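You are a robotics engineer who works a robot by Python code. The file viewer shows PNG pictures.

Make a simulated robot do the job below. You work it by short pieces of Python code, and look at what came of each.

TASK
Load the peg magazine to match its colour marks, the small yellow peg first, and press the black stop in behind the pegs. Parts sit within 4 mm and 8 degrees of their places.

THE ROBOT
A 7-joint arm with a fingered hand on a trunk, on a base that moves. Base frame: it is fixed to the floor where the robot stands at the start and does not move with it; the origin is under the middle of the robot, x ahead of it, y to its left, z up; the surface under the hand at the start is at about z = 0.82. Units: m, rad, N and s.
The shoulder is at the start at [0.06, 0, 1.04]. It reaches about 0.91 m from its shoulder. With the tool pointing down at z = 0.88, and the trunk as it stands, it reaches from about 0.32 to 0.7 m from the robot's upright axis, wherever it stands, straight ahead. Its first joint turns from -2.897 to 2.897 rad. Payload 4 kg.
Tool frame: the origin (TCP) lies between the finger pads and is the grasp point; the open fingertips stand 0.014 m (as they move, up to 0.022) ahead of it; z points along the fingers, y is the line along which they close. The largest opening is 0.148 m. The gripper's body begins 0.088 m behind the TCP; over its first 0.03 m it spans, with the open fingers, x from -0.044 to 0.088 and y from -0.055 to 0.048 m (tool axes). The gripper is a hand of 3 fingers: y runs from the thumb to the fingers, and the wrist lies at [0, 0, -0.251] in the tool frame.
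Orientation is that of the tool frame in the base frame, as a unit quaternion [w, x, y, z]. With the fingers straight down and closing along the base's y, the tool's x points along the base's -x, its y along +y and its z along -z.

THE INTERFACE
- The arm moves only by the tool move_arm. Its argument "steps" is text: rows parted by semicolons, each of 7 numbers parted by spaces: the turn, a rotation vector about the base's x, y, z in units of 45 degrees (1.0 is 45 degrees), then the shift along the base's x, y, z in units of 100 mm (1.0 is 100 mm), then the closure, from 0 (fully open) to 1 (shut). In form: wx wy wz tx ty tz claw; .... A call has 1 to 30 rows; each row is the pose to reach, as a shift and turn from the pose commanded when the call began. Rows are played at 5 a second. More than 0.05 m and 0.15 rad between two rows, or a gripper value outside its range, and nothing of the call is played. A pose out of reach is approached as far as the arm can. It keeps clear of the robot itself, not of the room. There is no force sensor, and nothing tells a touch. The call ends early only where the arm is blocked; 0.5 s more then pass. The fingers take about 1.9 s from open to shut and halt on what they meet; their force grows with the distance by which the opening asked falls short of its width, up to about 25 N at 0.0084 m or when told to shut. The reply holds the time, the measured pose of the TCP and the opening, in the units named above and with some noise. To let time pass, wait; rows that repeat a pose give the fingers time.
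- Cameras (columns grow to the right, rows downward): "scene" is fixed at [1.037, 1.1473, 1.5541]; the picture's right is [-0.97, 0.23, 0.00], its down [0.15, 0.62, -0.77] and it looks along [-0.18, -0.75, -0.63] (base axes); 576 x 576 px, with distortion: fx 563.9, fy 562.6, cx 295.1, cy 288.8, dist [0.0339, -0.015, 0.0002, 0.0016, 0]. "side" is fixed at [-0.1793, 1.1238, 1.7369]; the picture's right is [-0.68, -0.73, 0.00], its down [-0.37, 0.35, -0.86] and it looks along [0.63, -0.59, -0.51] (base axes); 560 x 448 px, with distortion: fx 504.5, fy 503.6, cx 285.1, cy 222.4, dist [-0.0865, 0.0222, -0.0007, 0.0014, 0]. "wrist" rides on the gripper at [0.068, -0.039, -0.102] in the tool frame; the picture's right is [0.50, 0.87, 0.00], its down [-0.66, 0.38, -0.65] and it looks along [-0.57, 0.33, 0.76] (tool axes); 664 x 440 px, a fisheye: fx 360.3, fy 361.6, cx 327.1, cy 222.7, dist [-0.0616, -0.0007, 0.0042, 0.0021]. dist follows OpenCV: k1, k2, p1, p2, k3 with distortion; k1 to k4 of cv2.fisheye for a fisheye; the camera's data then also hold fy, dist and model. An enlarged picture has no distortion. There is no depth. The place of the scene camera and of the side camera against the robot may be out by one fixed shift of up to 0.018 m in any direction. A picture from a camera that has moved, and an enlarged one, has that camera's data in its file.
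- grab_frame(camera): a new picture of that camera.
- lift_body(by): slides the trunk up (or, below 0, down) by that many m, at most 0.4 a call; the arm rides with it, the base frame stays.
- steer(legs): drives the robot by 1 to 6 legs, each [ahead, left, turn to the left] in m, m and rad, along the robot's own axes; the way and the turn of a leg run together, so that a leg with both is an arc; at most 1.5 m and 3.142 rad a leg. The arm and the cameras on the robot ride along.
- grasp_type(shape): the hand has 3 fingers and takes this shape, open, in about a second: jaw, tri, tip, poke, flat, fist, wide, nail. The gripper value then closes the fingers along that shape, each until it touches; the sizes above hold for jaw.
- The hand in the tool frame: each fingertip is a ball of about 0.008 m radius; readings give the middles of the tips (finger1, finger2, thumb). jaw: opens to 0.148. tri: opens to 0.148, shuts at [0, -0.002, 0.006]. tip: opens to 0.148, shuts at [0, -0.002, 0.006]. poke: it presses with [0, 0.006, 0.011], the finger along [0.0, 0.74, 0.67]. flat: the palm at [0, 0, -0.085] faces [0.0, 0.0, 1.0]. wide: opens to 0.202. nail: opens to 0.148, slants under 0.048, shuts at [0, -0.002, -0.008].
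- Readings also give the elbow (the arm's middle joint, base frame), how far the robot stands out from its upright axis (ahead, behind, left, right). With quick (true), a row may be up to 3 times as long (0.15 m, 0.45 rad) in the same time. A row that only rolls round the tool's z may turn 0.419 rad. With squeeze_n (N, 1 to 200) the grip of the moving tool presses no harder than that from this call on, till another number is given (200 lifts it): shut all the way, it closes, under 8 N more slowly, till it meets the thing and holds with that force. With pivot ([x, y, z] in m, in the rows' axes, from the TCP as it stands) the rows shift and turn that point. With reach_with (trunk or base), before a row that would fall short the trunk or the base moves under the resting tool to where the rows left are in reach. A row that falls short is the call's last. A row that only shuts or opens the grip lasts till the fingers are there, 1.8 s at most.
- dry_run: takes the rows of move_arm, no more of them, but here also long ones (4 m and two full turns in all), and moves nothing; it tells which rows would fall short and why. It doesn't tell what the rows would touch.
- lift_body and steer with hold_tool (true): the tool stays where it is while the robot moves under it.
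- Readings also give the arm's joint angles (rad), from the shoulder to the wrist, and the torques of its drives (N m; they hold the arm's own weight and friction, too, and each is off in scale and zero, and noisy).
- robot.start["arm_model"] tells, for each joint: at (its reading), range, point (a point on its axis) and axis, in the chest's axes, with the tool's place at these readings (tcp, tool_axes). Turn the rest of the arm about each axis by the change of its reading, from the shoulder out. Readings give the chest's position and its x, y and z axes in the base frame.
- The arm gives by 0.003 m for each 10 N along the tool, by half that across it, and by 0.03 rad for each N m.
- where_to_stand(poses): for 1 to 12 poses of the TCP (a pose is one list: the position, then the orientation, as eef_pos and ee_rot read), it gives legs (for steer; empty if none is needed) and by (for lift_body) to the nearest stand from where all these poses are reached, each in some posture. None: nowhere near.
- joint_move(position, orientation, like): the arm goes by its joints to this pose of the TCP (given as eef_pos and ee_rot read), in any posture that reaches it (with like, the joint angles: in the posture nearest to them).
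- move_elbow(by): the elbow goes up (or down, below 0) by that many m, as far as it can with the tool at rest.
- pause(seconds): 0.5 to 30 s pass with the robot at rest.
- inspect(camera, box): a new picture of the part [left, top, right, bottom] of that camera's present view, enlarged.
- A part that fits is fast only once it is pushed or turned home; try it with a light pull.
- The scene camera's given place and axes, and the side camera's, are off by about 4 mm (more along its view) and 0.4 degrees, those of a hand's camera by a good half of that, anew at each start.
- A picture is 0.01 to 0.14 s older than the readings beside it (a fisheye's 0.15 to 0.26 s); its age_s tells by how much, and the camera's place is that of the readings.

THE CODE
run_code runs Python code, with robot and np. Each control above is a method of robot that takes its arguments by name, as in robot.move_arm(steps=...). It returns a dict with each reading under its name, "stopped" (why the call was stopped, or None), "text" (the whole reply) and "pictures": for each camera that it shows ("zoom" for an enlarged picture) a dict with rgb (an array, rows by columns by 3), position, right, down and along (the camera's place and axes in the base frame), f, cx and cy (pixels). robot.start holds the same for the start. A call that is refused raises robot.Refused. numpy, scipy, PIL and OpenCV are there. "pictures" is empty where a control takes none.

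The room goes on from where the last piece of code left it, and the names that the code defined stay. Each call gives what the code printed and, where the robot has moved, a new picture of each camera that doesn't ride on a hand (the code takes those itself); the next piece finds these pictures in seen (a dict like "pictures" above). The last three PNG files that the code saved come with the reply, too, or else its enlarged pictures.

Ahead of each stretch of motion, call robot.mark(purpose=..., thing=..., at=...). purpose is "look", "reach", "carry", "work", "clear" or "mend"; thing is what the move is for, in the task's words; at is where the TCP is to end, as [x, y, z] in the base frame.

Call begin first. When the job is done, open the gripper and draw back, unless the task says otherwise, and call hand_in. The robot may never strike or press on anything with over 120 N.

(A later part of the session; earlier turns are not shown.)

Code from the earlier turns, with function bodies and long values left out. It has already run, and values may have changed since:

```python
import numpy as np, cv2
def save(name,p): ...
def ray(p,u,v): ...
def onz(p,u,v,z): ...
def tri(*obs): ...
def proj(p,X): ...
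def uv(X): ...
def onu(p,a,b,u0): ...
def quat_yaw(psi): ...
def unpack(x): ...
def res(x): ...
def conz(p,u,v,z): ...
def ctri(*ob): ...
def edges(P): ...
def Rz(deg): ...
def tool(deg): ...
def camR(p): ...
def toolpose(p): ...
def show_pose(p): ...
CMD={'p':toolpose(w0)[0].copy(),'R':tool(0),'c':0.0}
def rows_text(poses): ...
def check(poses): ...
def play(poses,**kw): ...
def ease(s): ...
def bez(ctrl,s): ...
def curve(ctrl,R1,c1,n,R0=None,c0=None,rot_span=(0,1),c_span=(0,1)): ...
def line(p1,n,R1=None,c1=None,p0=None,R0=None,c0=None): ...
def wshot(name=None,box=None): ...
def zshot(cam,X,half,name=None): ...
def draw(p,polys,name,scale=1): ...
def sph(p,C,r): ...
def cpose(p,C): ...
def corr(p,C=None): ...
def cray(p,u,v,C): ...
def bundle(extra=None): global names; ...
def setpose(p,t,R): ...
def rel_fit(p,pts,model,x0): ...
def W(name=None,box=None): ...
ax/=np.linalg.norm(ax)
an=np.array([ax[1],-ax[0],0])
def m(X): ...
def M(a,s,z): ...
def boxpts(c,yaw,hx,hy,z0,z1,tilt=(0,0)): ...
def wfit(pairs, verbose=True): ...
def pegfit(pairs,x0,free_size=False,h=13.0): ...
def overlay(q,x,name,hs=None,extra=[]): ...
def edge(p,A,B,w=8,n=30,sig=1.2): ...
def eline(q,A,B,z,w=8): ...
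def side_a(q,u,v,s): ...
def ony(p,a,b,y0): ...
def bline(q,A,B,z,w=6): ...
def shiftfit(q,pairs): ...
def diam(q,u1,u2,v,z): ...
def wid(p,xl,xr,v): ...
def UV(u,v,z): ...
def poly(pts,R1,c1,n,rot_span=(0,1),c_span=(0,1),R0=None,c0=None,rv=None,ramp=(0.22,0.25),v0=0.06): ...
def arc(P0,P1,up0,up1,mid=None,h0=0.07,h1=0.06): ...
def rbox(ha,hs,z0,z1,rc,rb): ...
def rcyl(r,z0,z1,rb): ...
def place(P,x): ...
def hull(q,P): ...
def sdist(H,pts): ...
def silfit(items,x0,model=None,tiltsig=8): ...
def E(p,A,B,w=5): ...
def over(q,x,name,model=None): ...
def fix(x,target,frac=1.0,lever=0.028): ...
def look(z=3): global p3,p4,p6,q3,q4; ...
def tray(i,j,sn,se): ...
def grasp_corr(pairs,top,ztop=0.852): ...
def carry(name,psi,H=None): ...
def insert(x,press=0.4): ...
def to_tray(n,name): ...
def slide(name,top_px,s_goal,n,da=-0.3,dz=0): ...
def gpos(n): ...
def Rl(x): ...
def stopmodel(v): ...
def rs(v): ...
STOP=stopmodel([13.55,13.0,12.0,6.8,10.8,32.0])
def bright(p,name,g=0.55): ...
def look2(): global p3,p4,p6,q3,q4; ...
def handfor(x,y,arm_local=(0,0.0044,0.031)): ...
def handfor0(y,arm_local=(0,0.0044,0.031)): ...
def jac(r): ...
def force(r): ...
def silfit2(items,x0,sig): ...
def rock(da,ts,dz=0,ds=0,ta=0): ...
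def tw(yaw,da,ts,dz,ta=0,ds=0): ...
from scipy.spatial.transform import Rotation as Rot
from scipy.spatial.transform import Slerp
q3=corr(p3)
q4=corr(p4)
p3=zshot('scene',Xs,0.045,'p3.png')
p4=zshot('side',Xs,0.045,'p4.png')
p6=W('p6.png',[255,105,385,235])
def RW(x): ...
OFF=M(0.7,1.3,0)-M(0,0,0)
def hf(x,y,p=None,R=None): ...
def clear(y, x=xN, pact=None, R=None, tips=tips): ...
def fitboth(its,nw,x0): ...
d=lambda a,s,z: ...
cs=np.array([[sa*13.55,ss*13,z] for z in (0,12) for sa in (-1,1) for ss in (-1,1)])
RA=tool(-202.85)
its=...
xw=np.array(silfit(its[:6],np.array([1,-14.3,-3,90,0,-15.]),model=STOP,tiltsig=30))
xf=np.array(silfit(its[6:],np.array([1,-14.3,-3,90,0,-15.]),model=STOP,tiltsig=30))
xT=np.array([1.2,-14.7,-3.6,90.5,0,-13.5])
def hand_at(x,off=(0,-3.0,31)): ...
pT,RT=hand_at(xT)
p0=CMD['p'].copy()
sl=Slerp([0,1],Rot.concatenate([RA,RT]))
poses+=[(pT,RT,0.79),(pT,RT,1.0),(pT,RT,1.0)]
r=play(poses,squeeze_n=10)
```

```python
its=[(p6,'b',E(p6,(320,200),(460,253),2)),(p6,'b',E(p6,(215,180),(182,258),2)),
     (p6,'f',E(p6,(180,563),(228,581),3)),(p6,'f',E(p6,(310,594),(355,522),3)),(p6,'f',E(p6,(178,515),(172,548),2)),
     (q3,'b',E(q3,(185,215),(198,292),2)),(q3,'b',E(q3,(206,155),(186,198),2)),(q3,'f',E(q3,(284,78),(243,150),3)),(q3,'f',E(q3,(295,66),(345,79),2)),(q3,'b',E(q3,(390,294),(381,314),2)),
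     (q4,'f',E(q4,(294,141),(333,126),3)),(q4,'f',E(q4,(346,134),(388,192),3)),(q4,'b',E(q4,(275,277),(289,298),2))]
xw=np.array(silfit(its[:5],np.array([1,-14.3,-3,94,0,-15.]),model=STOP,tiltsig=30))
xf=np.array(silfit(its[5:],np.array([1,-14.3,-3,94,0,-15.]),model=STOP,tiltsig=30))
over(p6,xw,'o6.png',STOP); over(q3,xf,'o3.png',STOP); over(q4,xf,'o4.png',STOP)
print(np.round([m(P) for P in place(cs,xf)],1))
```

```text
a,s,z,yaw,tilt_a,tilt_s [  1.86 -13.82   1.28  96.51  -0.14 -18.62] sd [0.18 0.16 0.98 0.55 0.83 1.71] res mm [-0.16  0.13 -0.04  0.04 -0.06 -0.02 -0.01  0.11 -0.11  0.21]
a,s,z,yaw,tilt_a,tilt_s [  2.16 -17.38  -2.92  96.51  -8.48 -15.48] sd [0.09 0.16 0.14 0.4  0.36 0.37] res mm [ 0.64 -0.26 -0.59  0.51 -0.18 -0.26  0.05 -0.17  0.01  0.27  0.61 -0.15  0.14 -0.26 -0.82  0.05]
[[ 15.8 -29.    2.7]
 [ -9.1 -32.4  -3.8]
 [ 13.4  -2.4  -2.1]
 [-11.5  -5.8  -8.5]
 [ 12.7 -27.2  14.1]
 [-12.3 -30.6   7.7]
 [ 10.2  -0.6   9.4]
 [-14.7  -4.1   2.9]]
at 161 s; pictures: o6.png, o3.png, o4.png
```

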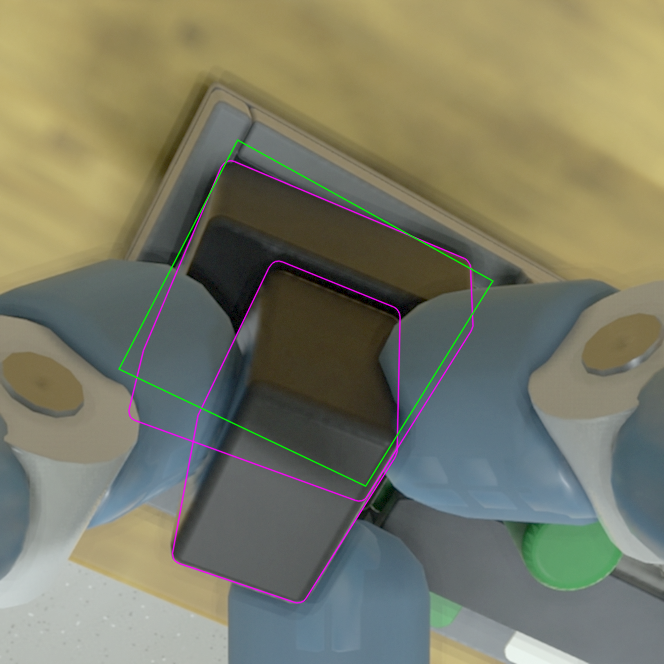

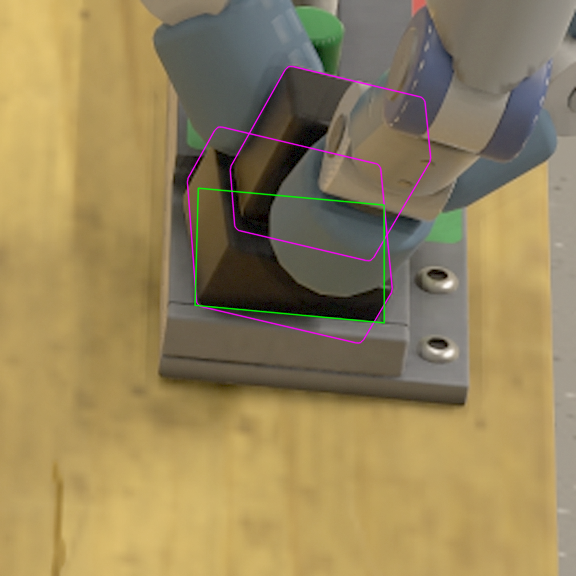

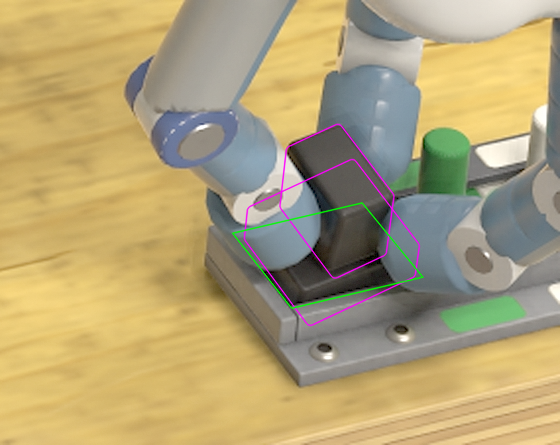

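```python
xN=np.array([2.0,-14.8,-3.0,96.5,-1.5,-15.5])
ys=[(1.4,-14.7,-2.4,93,-1.2,-15),(0.3,-14.6,-2.0,89.5,-1,-14),(-0.6,-14.5,-1.8,88.5,-0.8,-12),(-1.1,-14.5,-1.9,88.5,-0.6,-9),(-1.3,-14.5,-2.5,88.5,-0.5,-6),(-1.2,-14.5,-3.4,88.5,-0.5,-3),(-0.8,-14.5,-4.3,88.5,-0.5,-0.5),(-0.5,-14.5,-4.8,88.5,-0.5,0)]
poses=[hf(xN,np.array(y))+(1.0,) for y in ys]
print(check(poses),m(poses[-1][0]),np.degrees((poses[-1][1]*RA.inv()).as_rotvec()))
robot.mark(purpose='work',thing='black stop',at=list(map(float,poses[-1][0])))
r=play(poses+[poses[-1]])
print(r['stopped'],m(CMD['p']),m(np.array(r['eef_pos'])),r['fingertips']); force(r)
look2()
```

```text
[np.float64(0.0019263974597959715), 0.06388706649004529] [ -1.55 -19.21  25.76] [ 1.762   1.2685 -7.6826]
{'stopped': None, 'time_s': 163.4, 'eef_pos': [0.5218, 0.1625, 0.8547], 'ee_rot': [-0.014, 0.964, -0.265, -0.014], 'grip_width': 0.0198, 'joint angles': [0.836, 1.007, -0.602, 1.487, 0.639, 0.883, 0.094], 'joint torques': [-1.03, -16.23, -2.51, -4.52, 0.39, 0.0, -0.03], 'fingertips': [[0.0119, 0.0065, 0.0044], [-0.0142, 0.0039, 0.0037], [0.0006, -0.0159, 0.0046]]}
None [ -1.55 -19.21  25.76] [ -1.85 -18.96  27.38] [[0.0119, 0.0065, 0.0044], [-0.0142, 0.0039, 0.0037], [0.0006, -0.0159, 0.0046]]
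force on stop a,s,z [ 2.2 -0.5 -3.2] chest z 1.1392
at 163 s; pictures: scene, side, p6.png, p3.png, p4.png
```

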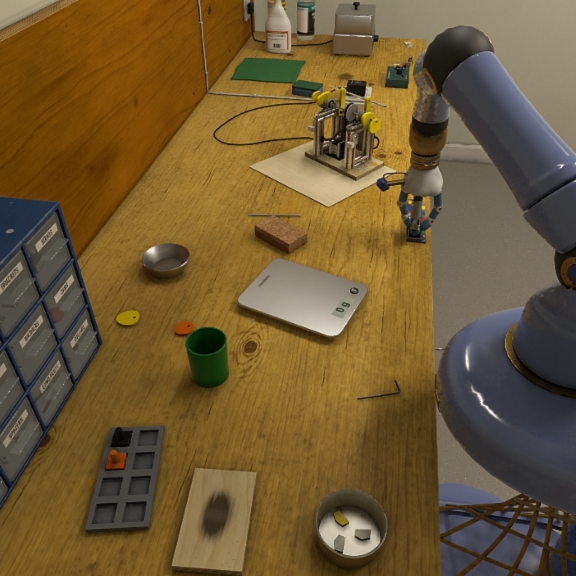

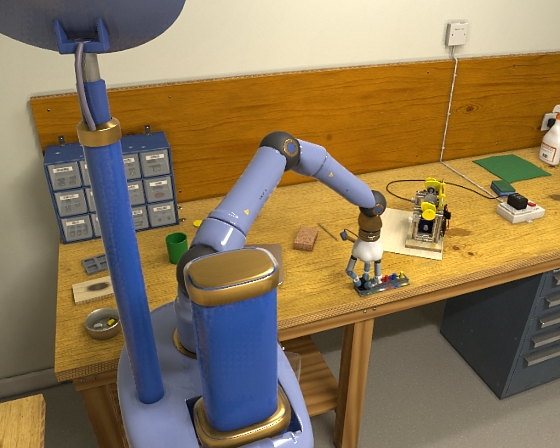

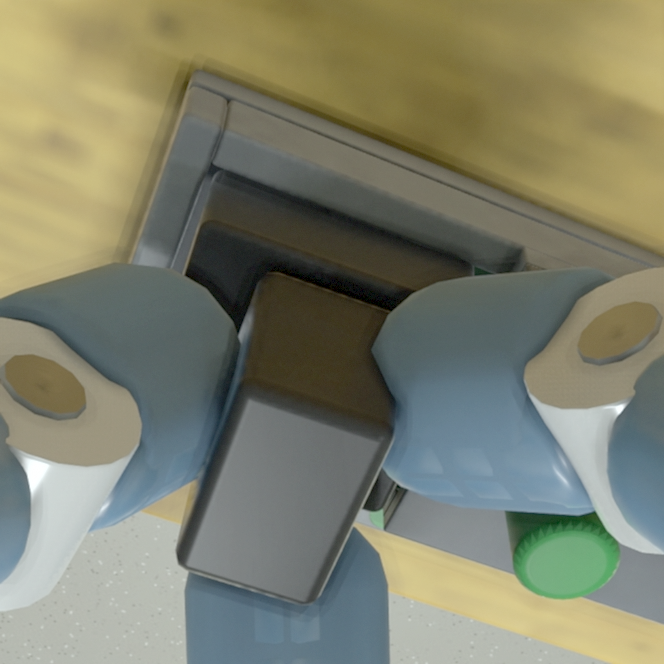

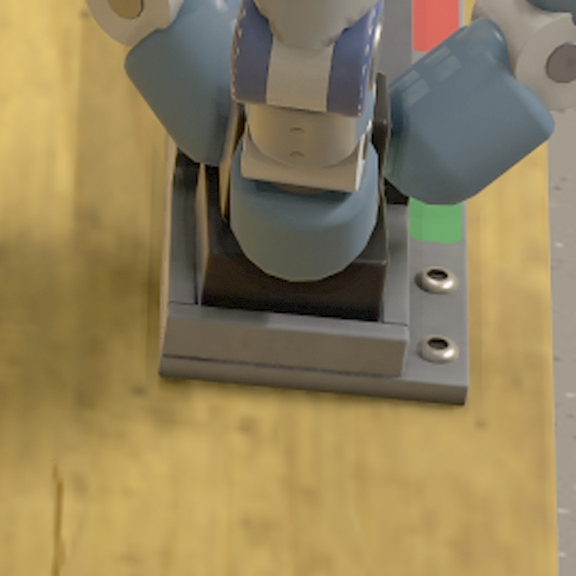

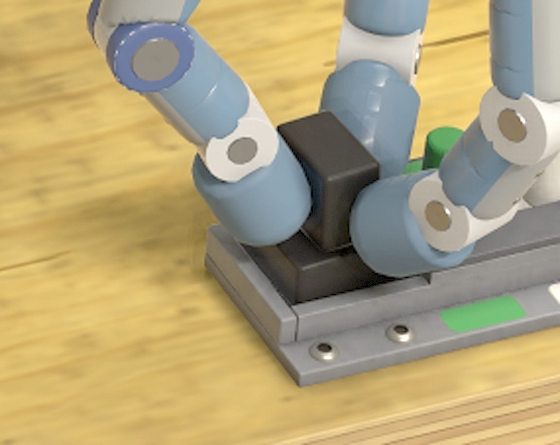

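```python
its=[(q3,'b',E(q3,(386,268),(382,314),2)),(q3,'b',E(q3,(205,265),(201,298),2)),(q3,'b',E(q3,(198,175),(204,245),2)),(q3,'f',E(q3,(389,85),(388,115),2)),
     (q4,'f',E(q4,(284,123),(322,112),3)),(q4,'f',E(q4,(333,116),(372,157),3))]
xf=np.array(silfit2(its,np.array([0,-14.4,-3,90.5,0,0.]),np.array([2,0.6,5,1.5,2,2])))
over(q3,xf,'o3.png',STOP); over(q4,xf,'o4.png',STOP)
print(r['joint torques'])
```

```text
[ -0.18 -15.28  -2.06  92.03  -4.3    1.29] [0.08 0.42 0.13 0.36 0.89 0.26] [-0.69 -0.1  -0.81 -0.02  0.85 -0.47  0.19  0.07 -0.02 -0.14 -0.11 -0.03]
[-1.03, -16.23, -2.51, -4.52, 0.39, 0.0, -0.03]
at 163 s; pictures: o3.png, o4.png
```

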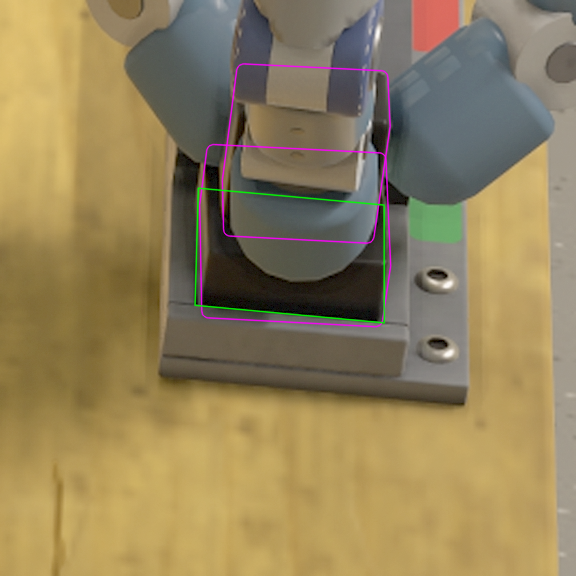

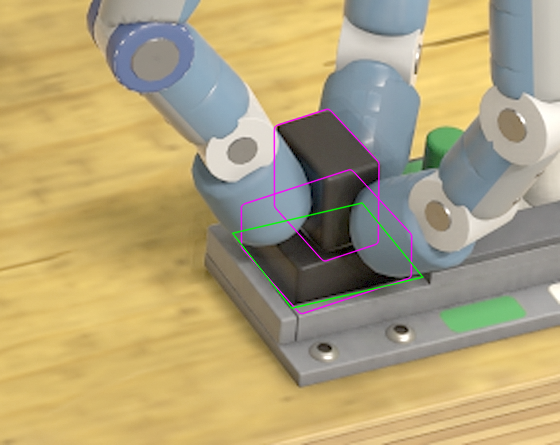

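```python
pc=CMD['p'].copy(); Rc=CMD['R']
poses=[(pc+d(a,0,z),Rc,1.0) for a,z in [(0.3,-0.8),(0.6,-2.0),(0.6,-3.3),(0.6,-4.5),(0.6,-5.5)]]
robot.mark(purpose='work',thing='black stop',at=list(map(float,poses[-1][0])))
r=play(poses+[poses[-1]],squeeze_n=20)
print(r['stopped'],m(CMD['p']),m(np.array(r['eef_pos'])),r['fingertips']); force(r)
look2()
```

```text
{'stopped': None, 'time_s': 164.7, 'eef_pos': [0.5219, 0.1634, 0.8528], 'ee_rot': [-0.01, 0.964, -0.265, -0.013], 'grip_width': 0.0209, 'joint angles': [0.84, 1.009, -0.599, 1.487, 0.641, 0.876, 0.093], 'joint torques': [-1.08, -11.34, -0.05, -2.79, 0.59, -0.26, -0.09], 'fingertips': [[0.0119, 0.0065, 0.0044], [-0.0129, 0.0038, 0.0028], [0.0006, -0.0159, 0.0046]]}
None [ -0.95 -19.21  20.26] [ -2.11 -18.09  25.48] [[0.0119, 0.0065, 0.0044], [-0.0129, 0.0038, 0.0028], [0.0006, -0.0159, 0.0046]]
force on stop a,s,z [  3.2  -1.4 -14.3] chest z 1.139
at 165 s; pictures: scene, side, p6.png, p3.png, p4.png
```

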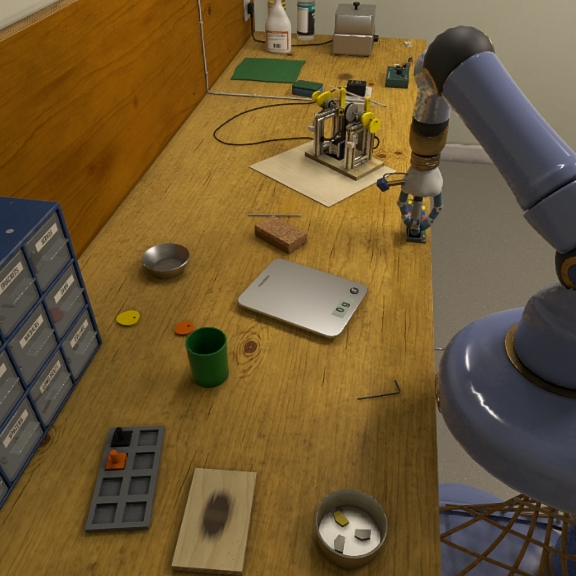

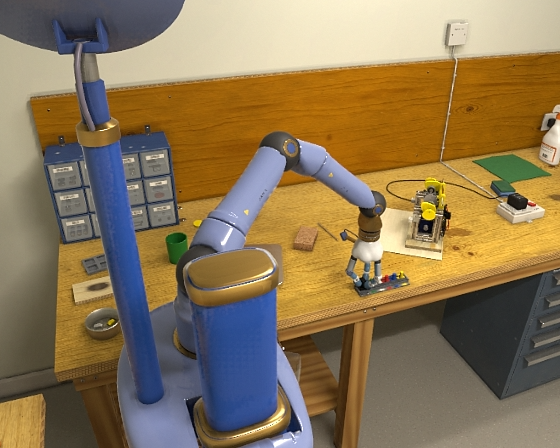

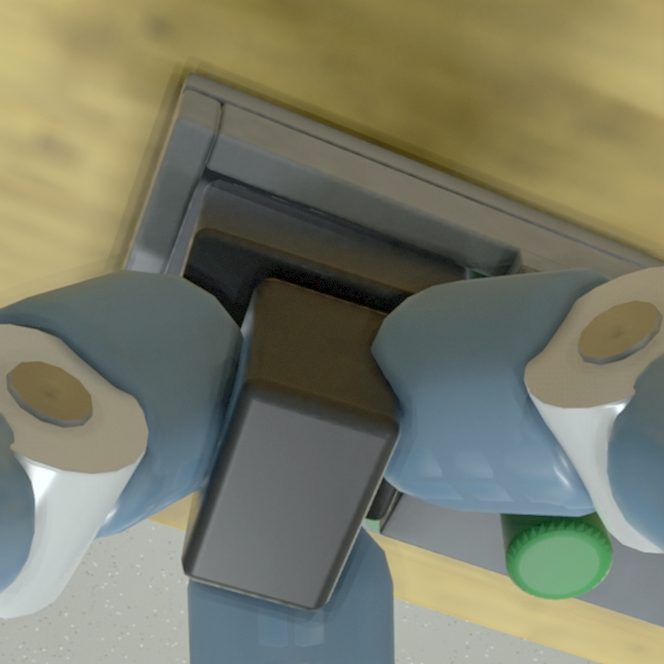

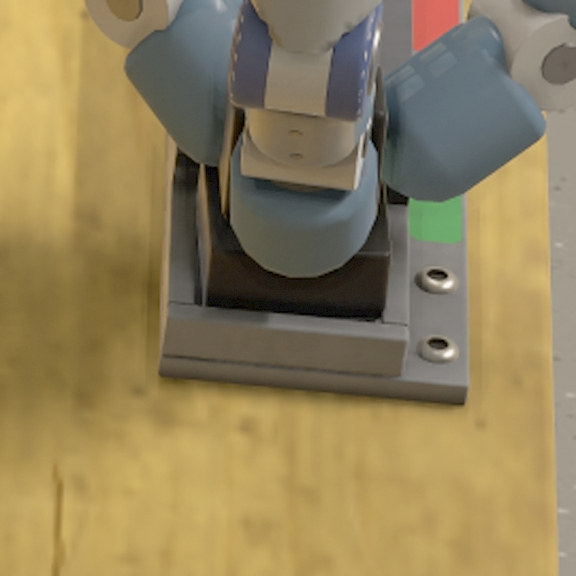

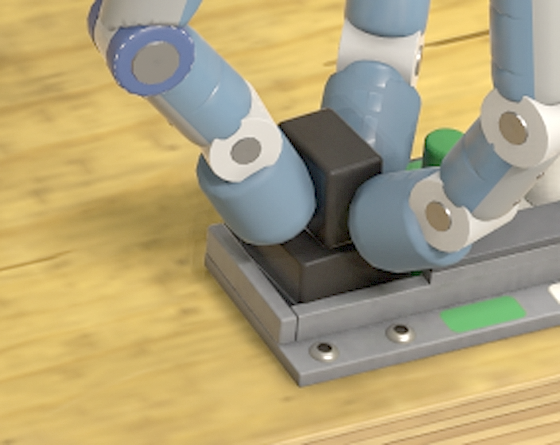

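```python
z3=zshot('scene',M(0,-8,4),0.022,'z3.png'); bright(z3,'z3.png',0.45)
z4=zshot('side',M(-10,-14,3),0.028,'z4.png'); bright(z4,'z4.png',0.45)
z6=W('z6.png',[285,120,375,210]); bright(z6,'z6.png',0.45)
```

```text
at 165 s; pictures: z3.png, z4.png, z6.png
```

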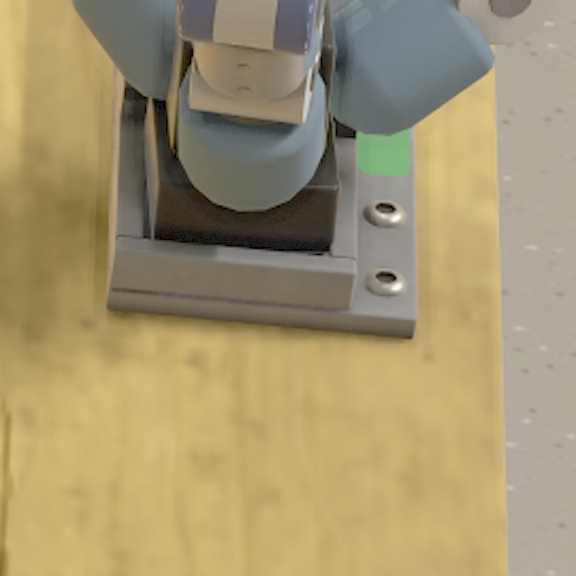

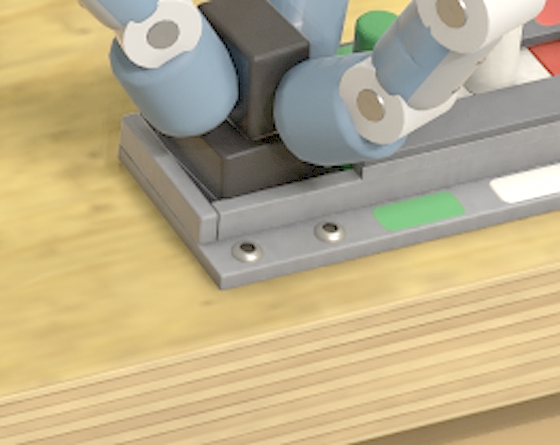

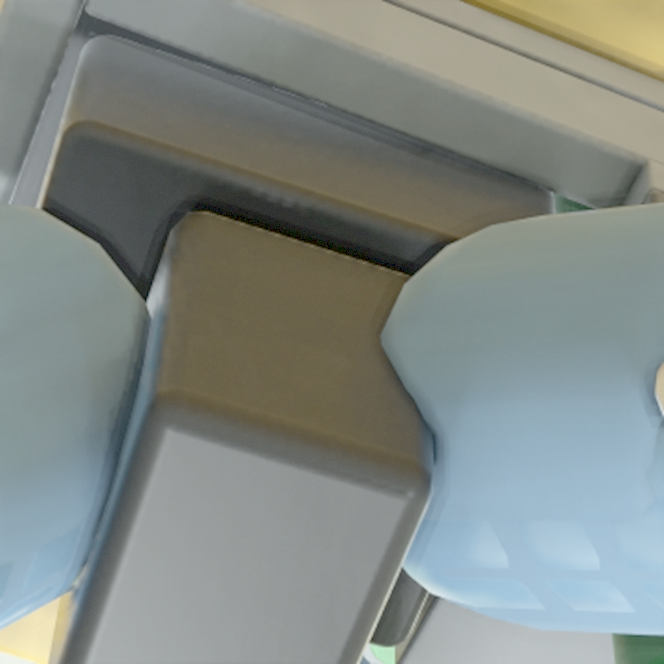

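```python
from PIL import Image, ImageDraw
def crop(p,box,sc,name,g=0.45,x=None,q=None):
    im=(255*(np.asarray(p['rgb'])/255.)**g).astype(np.uint8)
    I=Image.fromarray(im).crop(box).resize(((box[2]-box[0])*sc,(box[3]-box[1])*sc),Image.BICUBIC)
    D=ImageDraw.Draw(I)
    def seg(A,B,col):
        a=np.array(proj(q,A)).ravel()[:2]; b=np.array(proj(q,B)).ravel()[:2]
        D.line([tuple((a+0.5-box[:2])*sc),tuple((b+0.5-box[:2])*sc)],fill=col,width=1)
    if x is not None:
        for (ha,hs,z0,z1) in [(13.55,13,0,12),(6.8,10.8,12,32)]:
            c=np.array([[-ha,-hs],[ha,-hs],[ha,hs],[-ha,hs]])
            lo=place(np.c_[c,[z0]*4],x); hi=place(np.c_[c,[z1]*4],x)
            for i in range(4):
                seg(lo[i],lo[(i+1)%4],(255,0,255)); seg(hi[i],hi[(i+1)%4],(255,255,0)); seg(lo[i],hi[i],(255,0,255))
        rim=[M(-13.6,0,0),M(13.6,0,0),M(13.6,-31,0),M(-13.6,-31,0)]
        for i in range(4): seg(rim[i],rim[(i+1)%4],(0,255,0))
    I.save(name)
its=[(q3,'b',E(q3,(390,258),(386,308),2)),(q3,'b',E(q3,(210,262),(207,298),2)),(q3,'b',E(q3,(199,175),(208,240),2)),
     (q4,'f',E(q4,(285,121),(324,110),3)),(q4,'f',E(q4,(335,114),(376,154),3))]
xf=np.array(silfit2(its,np.array([0,-14.4,-1,92,0,0.]),np.array([2,0.6,5,3,2,2])))
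crop(p3,(160,40,440,340),3,'c3.png',g=0.6,x=xf,q=q3); crop(p4,(190,90,450,340),3,'c4.png',g=0.6,x=xf,q=q4); crop(p4,(190,90,450,340),3,'c5.png',g=0.6)
```

```text
[ -1.19 -15.25  -2.35  91.7   -1.79   8.16] [0.1  0.43 0.15 0.38 0.86 0.83] [ 0.16 -0.54 -0.59  0.02  0.87 -0.67 -0.16  0.02  0.24 -0.15]
at 165 s; pictures: c3.png, c4.png, c5.png
```

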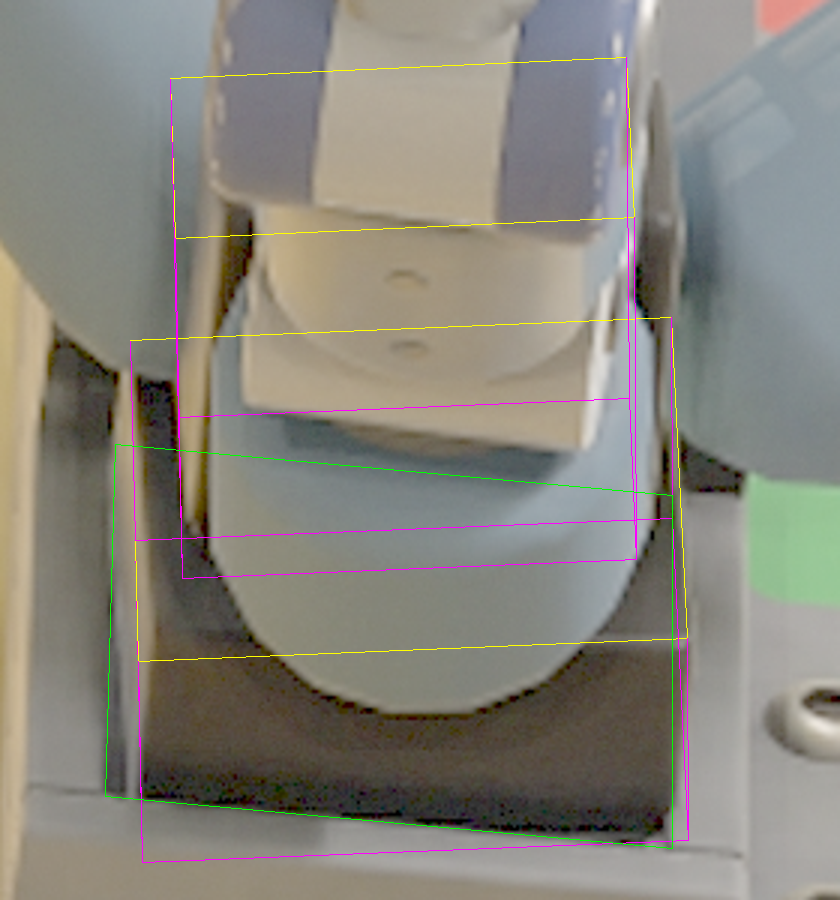

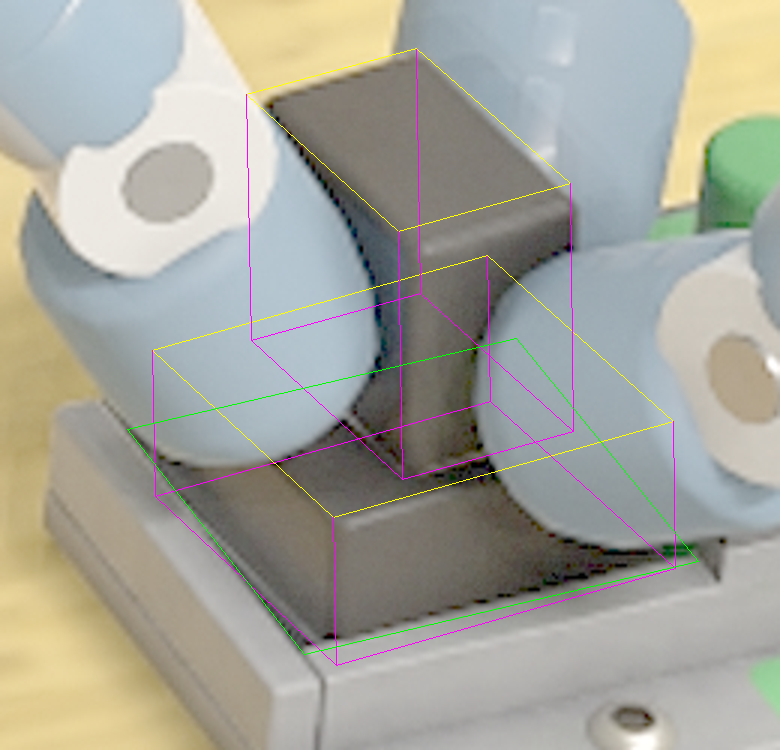

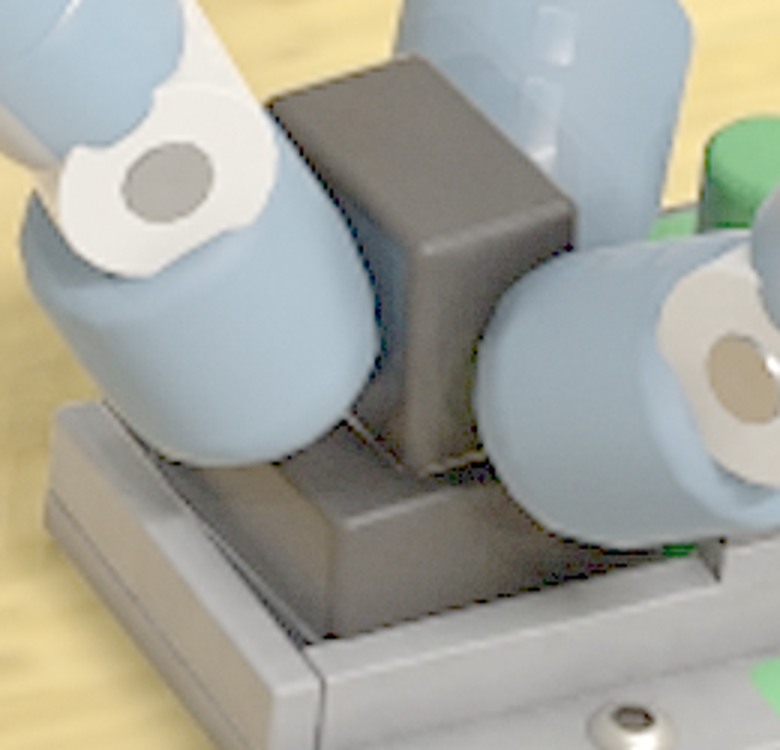

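```python
from scipy.optimize import least_squares
def P2(q,X): return np.array(proj(q,X)).ravel()[:2]
def L(a,s,z): return [s,-a,z]   # stop coordinates for yaw 90: model x along +s, model y along -a
def ptfit(obs,x0,free_dims=False,show=True):
    def res(v):
        x=v[:6]; out=[]
        for q,loc,uv_,kind in obs:
            sc=q['f']/np.linalg.norm(M(0,-14,10)-np.array(q['position']))/1000
            if kind=='p':
                out+=list((P2(q,place(np.array([loc]),x)[0])-uv_)/sc)
            else:
                a=P2(q,place(np.array([loc[0]]),x)[0]); b=P2(q,place(np.array([loc[1]]),x)[0]); t=(b-a)/np.linalg.norm(b-a)
                out.append(((uv_-a)[0]*t[1]-(uv_-a)[1]*t[0])/sc)
        return np.array(out)
    s_=least_squares(res,x0); 
    if show: print(np.round(s_.x,2),'res',np.round(s_.fun,2)); print(np.round([m(P) for P in place(cs[:4],s_.x)],1))
    return s_.x
c4=lambda u,v: np.array([190+u/3-0.5,90+v/3-0.5]); c3=lambda u,v: np.array([160+u/3-0.5,40+v/3-0.5])
e=0.25
obs=[(q4,L(-10.8+e,6.8-e,32-e),c4(418,247),'p'),(q4,L(-10.8+e,-6.8+e,32-e),c4(576,205),'p'),(q4,L(10.8-e,-6.8+e,32-e),c4(418,52),'p'),(q4,L(10.8-e,6.8-e,32-e),c4(266,99),'p'),
     (q4,L(-13+e,13.55-e,12-e),c4(337,523),'p'),(q4,(L(-13+e,13.55-e,12),L(-13+e,13.55-e,0)),c4(330,625),'l'),(q4,L(-10.8+e,6.8-e,12),c4(415,478),'p'),
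     (q3,L(-13,13.55-e,12-e),c3(690,645),'p'),(q3,L(13-e,13.55-e,12-e),c3(157,628),'p'),(q3,(L(-13,13.55,12),L(-13,13.55,0)),c3(678,800),'l'),(q3,(L(13-e,13.55,12),L(13-e,13.55,0)),c3(143,770),'l'),
     (q3,(L(13-e,13.55,12),L(13-e,-13.55,12)),c3(140,385),'l'),(q3,L(-10.8,-6.8,32-e),c3(662,75),'p')]
xp=ptfit(obs,np.array([0,-14.4,-1,92,0,0.]))
crop(p3,(160,40,440,340),3,'c3.png',g=0.6,x=xp,q=q3); crop(p4,(190,90,450,340),3,'c4.png',g=0.6,x=xp,q=q4)
```

```text
[ -0.21 -14.82  -1.85  92.93  -0.99   3.05] res [-0.06  0.15  0.31 -0.18  0.45 -0.25 -0.24 -0.36  0.06  0.22 -0.23 -0.66  0.31  0.25  0.09 -0.2   0.43 -0.08  0.07 -0.11  0.04 -0.4 ]
[[ 13.4 -27.7  -2.4]
 [-12.5 -29.   -1. ]
 [ 12.   -0.6  -2.8]
 [-13.9  -2.   -1.3]]
at 165 s; pictures: c3.png, c4.png
```

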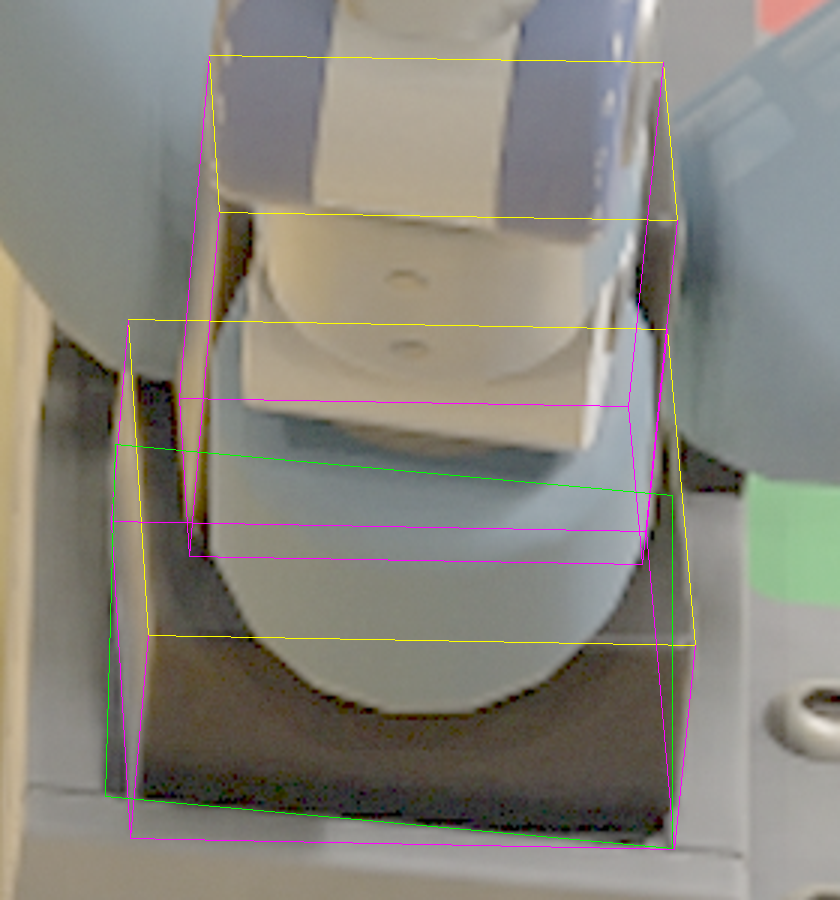

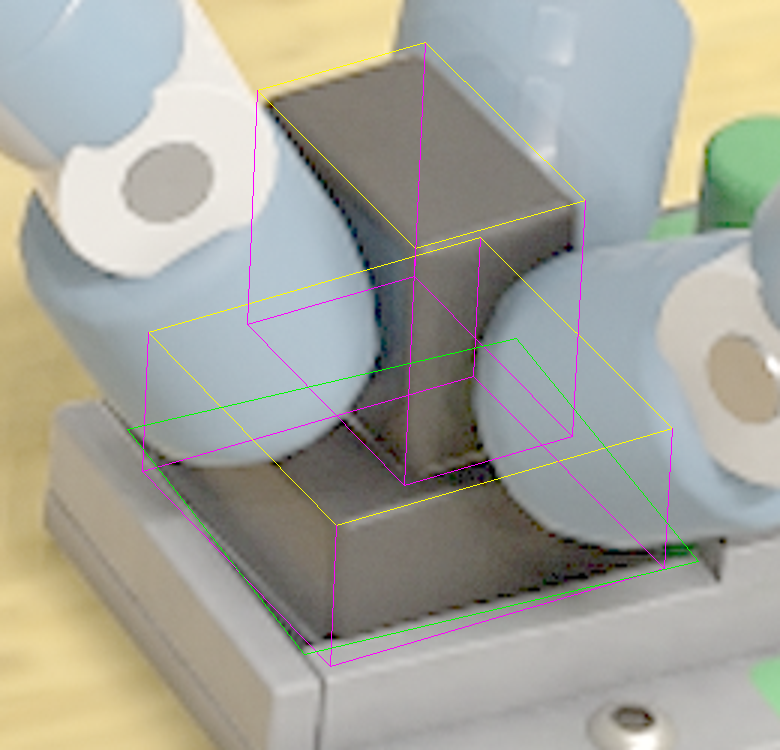

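```python
pc=CMD['p'].copy(); Rc=CMD['R']
xN=np.array([-0.2,-14.8,-1.9,92.9,-1,2.5])
pu=pc+d(0,0,4.2)   # the command that gives about 3 N
ys=[(-0.2,-14.8,-2.6,92.9,-1,2.5),(-0.2,-14.7,-1.9,91.2,-0.7,1.6),(-0.2,-14.6,-2.0,89.5,-0.4,0.7),(-0.2,-14.5,-3.0,88.8,0,0),(-0.2,-14.5,-4.5,88.5,0,0),(-0.2,-14.5,-6.0,88.3,0,0),(-0.2,-14.5,-7.2,88.2,0,0)]
poses=[hf(xN,np.array(y),p=pu,R=Rc)+(1.0,) for y in ys]
print(check(poses),m(poses[-1][0]))
robot.mark(purpose='work',thing='black stop',at=list(map(float,poses[-1][0])))
r=play(poses+[poses[-1]],squeeze_n=14)
print(r['stopped'],m(CMD['p']),m(np.array(r['eef_pos'])),r['fingertips']); force(r)
look2()
```

```text
[np.float64(0.0034999999999999476), 0.033997579516682204] [ -2.39 -19.26  19.08]
{'stopped': None, 'time_s': 166.5, 'eef_pos': [0.5227, 0.1613, 0.8507], 'ee_rot': [-0.02, 0.952, -0.305, 0.01], 'grip_width': 0.021, 'joint angles': [0.874, 1.014, -0.583, 1.475, 0.681, 0.901, 0.127], 'joint torques': [0.61, -10.81, -2.16, -2.31, -0.11, -0.51, -0.25], 'fingertips': [[0.0128, 0.0059, 0.0052], [-0.0113, 0.0052, 0.0019], [0.0005, -0.0142, 0.0043]]}
None [ -2.39 -19.26  19.08] [ -0.56 -19.71  23.38] [[0.0128, 0.0059, 0.0052], [-0.0113, 0.0052, 0.0019], [0.0005, -0.0142, 0.0043]]
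force on stop a,s,z [ -0.2  -2.3 -14. ] chest z 1.139
at 167 s; pictures: scene, side, p6.png, p3.png, p4.png
```

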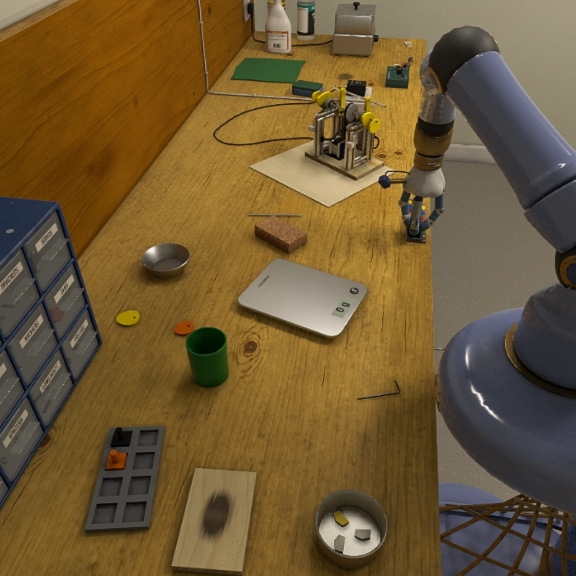

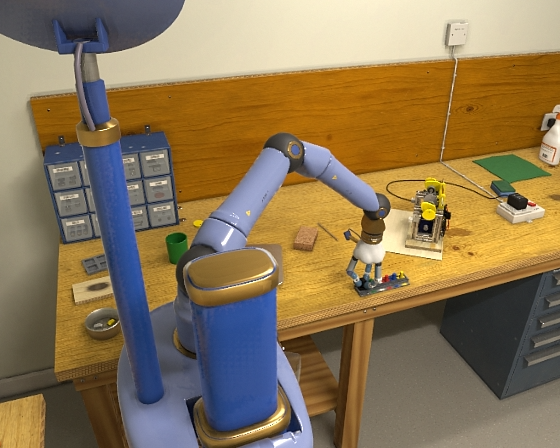

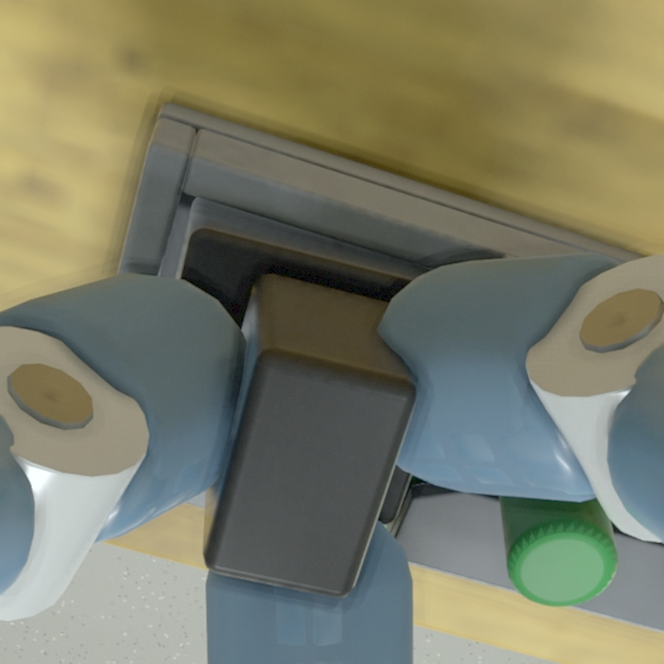

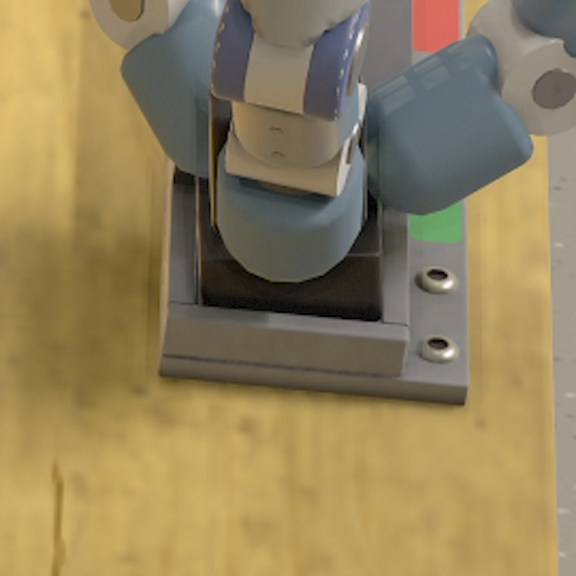

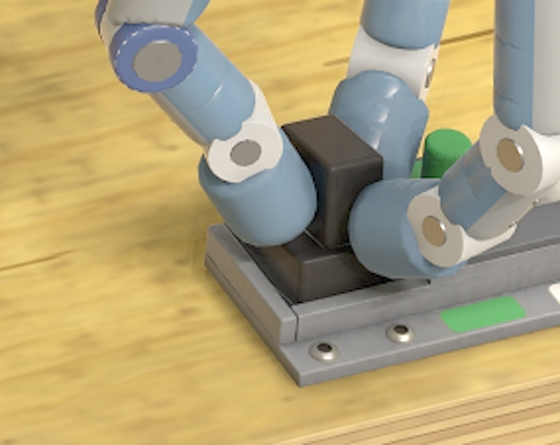

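```python
crop(p3,(160,40,440,340),3,'c3.png',g=0.6); crop(p4,(190,90,450,340),3,'c4.png',g=0.6)
z6=W('z6.png',[285,130,375,220]); bright(z6,'z6.png',0.5)
```

```text
at 167 s; pictures: c3.png, c4.png, z6.png
```

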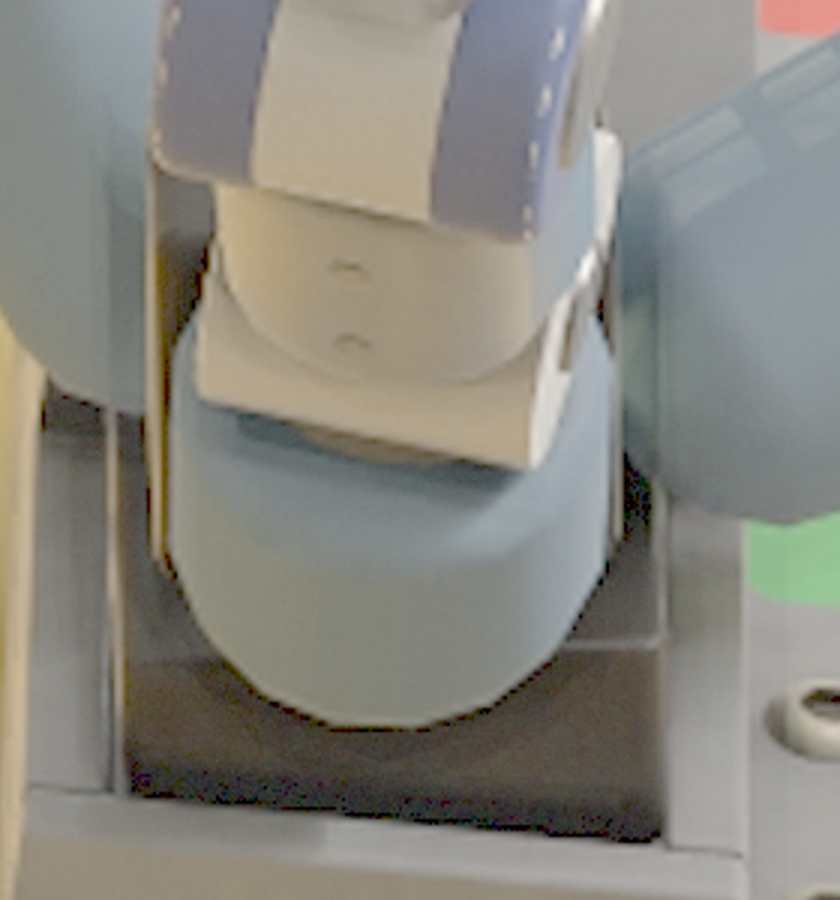

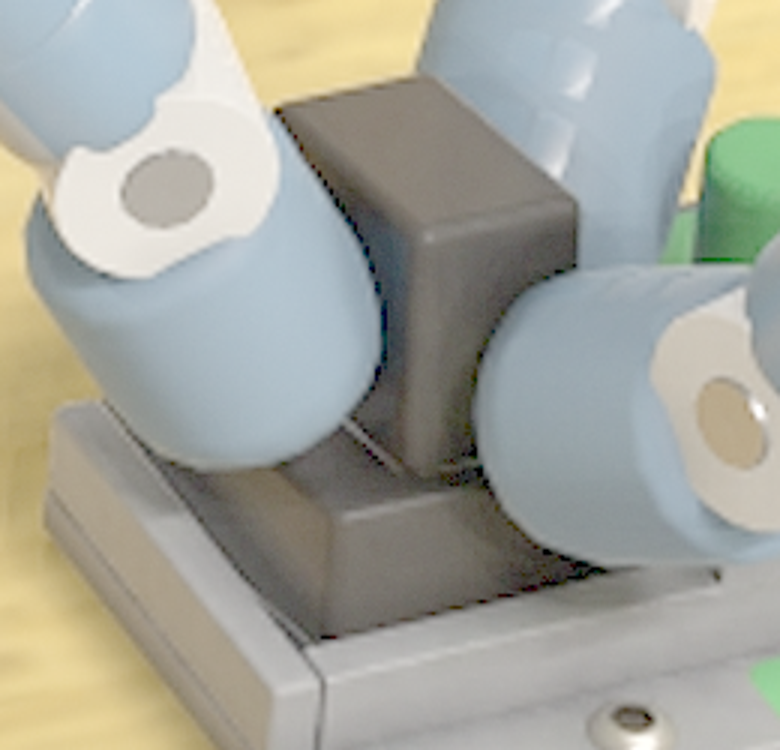

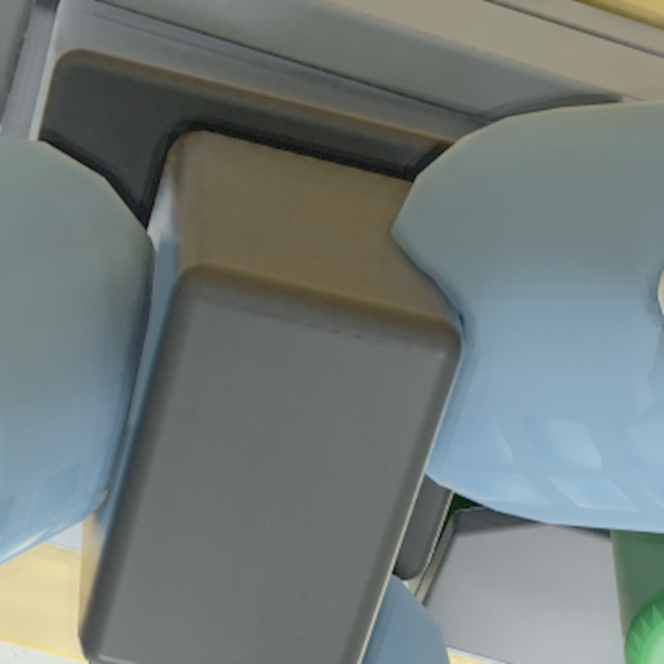

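```python
obs=[(q4,L(-10.8+e,6.8-e,32-e),c4(423,236),'p'),(q4,L(-10.8+e,-6.8+e,32-e),c4(579,198),'p'),(q4,L(10.8-e,-6.8+e,32-e),c4(424,72),'p'),(q4,L(10.8-e,6.8-e,32-e),c4(272,108),'p'),
     (q4,L(-13+e,13.55-e,12-e),c4(338,518),'p'),(q4,(L(-13+e,13.55-e,12),L(-13+e,13.55-e,0)),c4(326,625),'l'),(q4,L(-10.8+e,6.8-e,12),c4(414,484),'p'),
     (q3,L(-13,13.55-e,12-e),c3(664,644),'p'),(q3,L(13-e,13.55-e,12-e),c3(122,662),'p'),(q3,(L(-13,13.55,12),L(-13,13.55,0)),c3(668,800),'l'),(q3,(L(13-e,13.55,12),L(13-e,13.55,0)),c3(126,780),'l'),
     (q3,(L(13,13.55,12),L(13,-13.55,12)),c3(107,420),'l'),(q3,(L(10.8,-6.8,32),L(10.8,-6.8,12)),c3(146,300),'l'),(q3,(L(-10.8,6.8,32),L(-10.8,6.8,12)),c3(623,450),'l'),(q3,(L(-13,13.55,12),L(-13,-13.55,12)),c3(663,520),'l')]
xp=ptfit(obs,np.array([0,-14.4,-1,92,0,0.]))
crop(p3,(160,40,440,340),3,'c3.png',g=0.6,x=xp,q=q3); crop(p4,(190,90,450,340),3,'c4.png',g=0.6,x=xp,q=q4)
```

```text
[ -0.34 -14.85  -4.19  92.31   2.57   8.11] res [-0.12 -0.06  0.37  0.15  0.4  -0.3  -0.28 -0.43 -0.    0.13 -0.41 -0.57 -0.01  0.22  0.06  0.17  0.43 -0.07 -0.08 -0.02 -0.26  0.4  -0.25]
[[ 13.  -27.8  -6.7]
 [-12.7 -28.9  -3.1]
 [ 12.   -0.8  -5.3]
 [-13.7  -1.9  -1.7]]
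at 167 s; pictures: c3.png, c4.png
```

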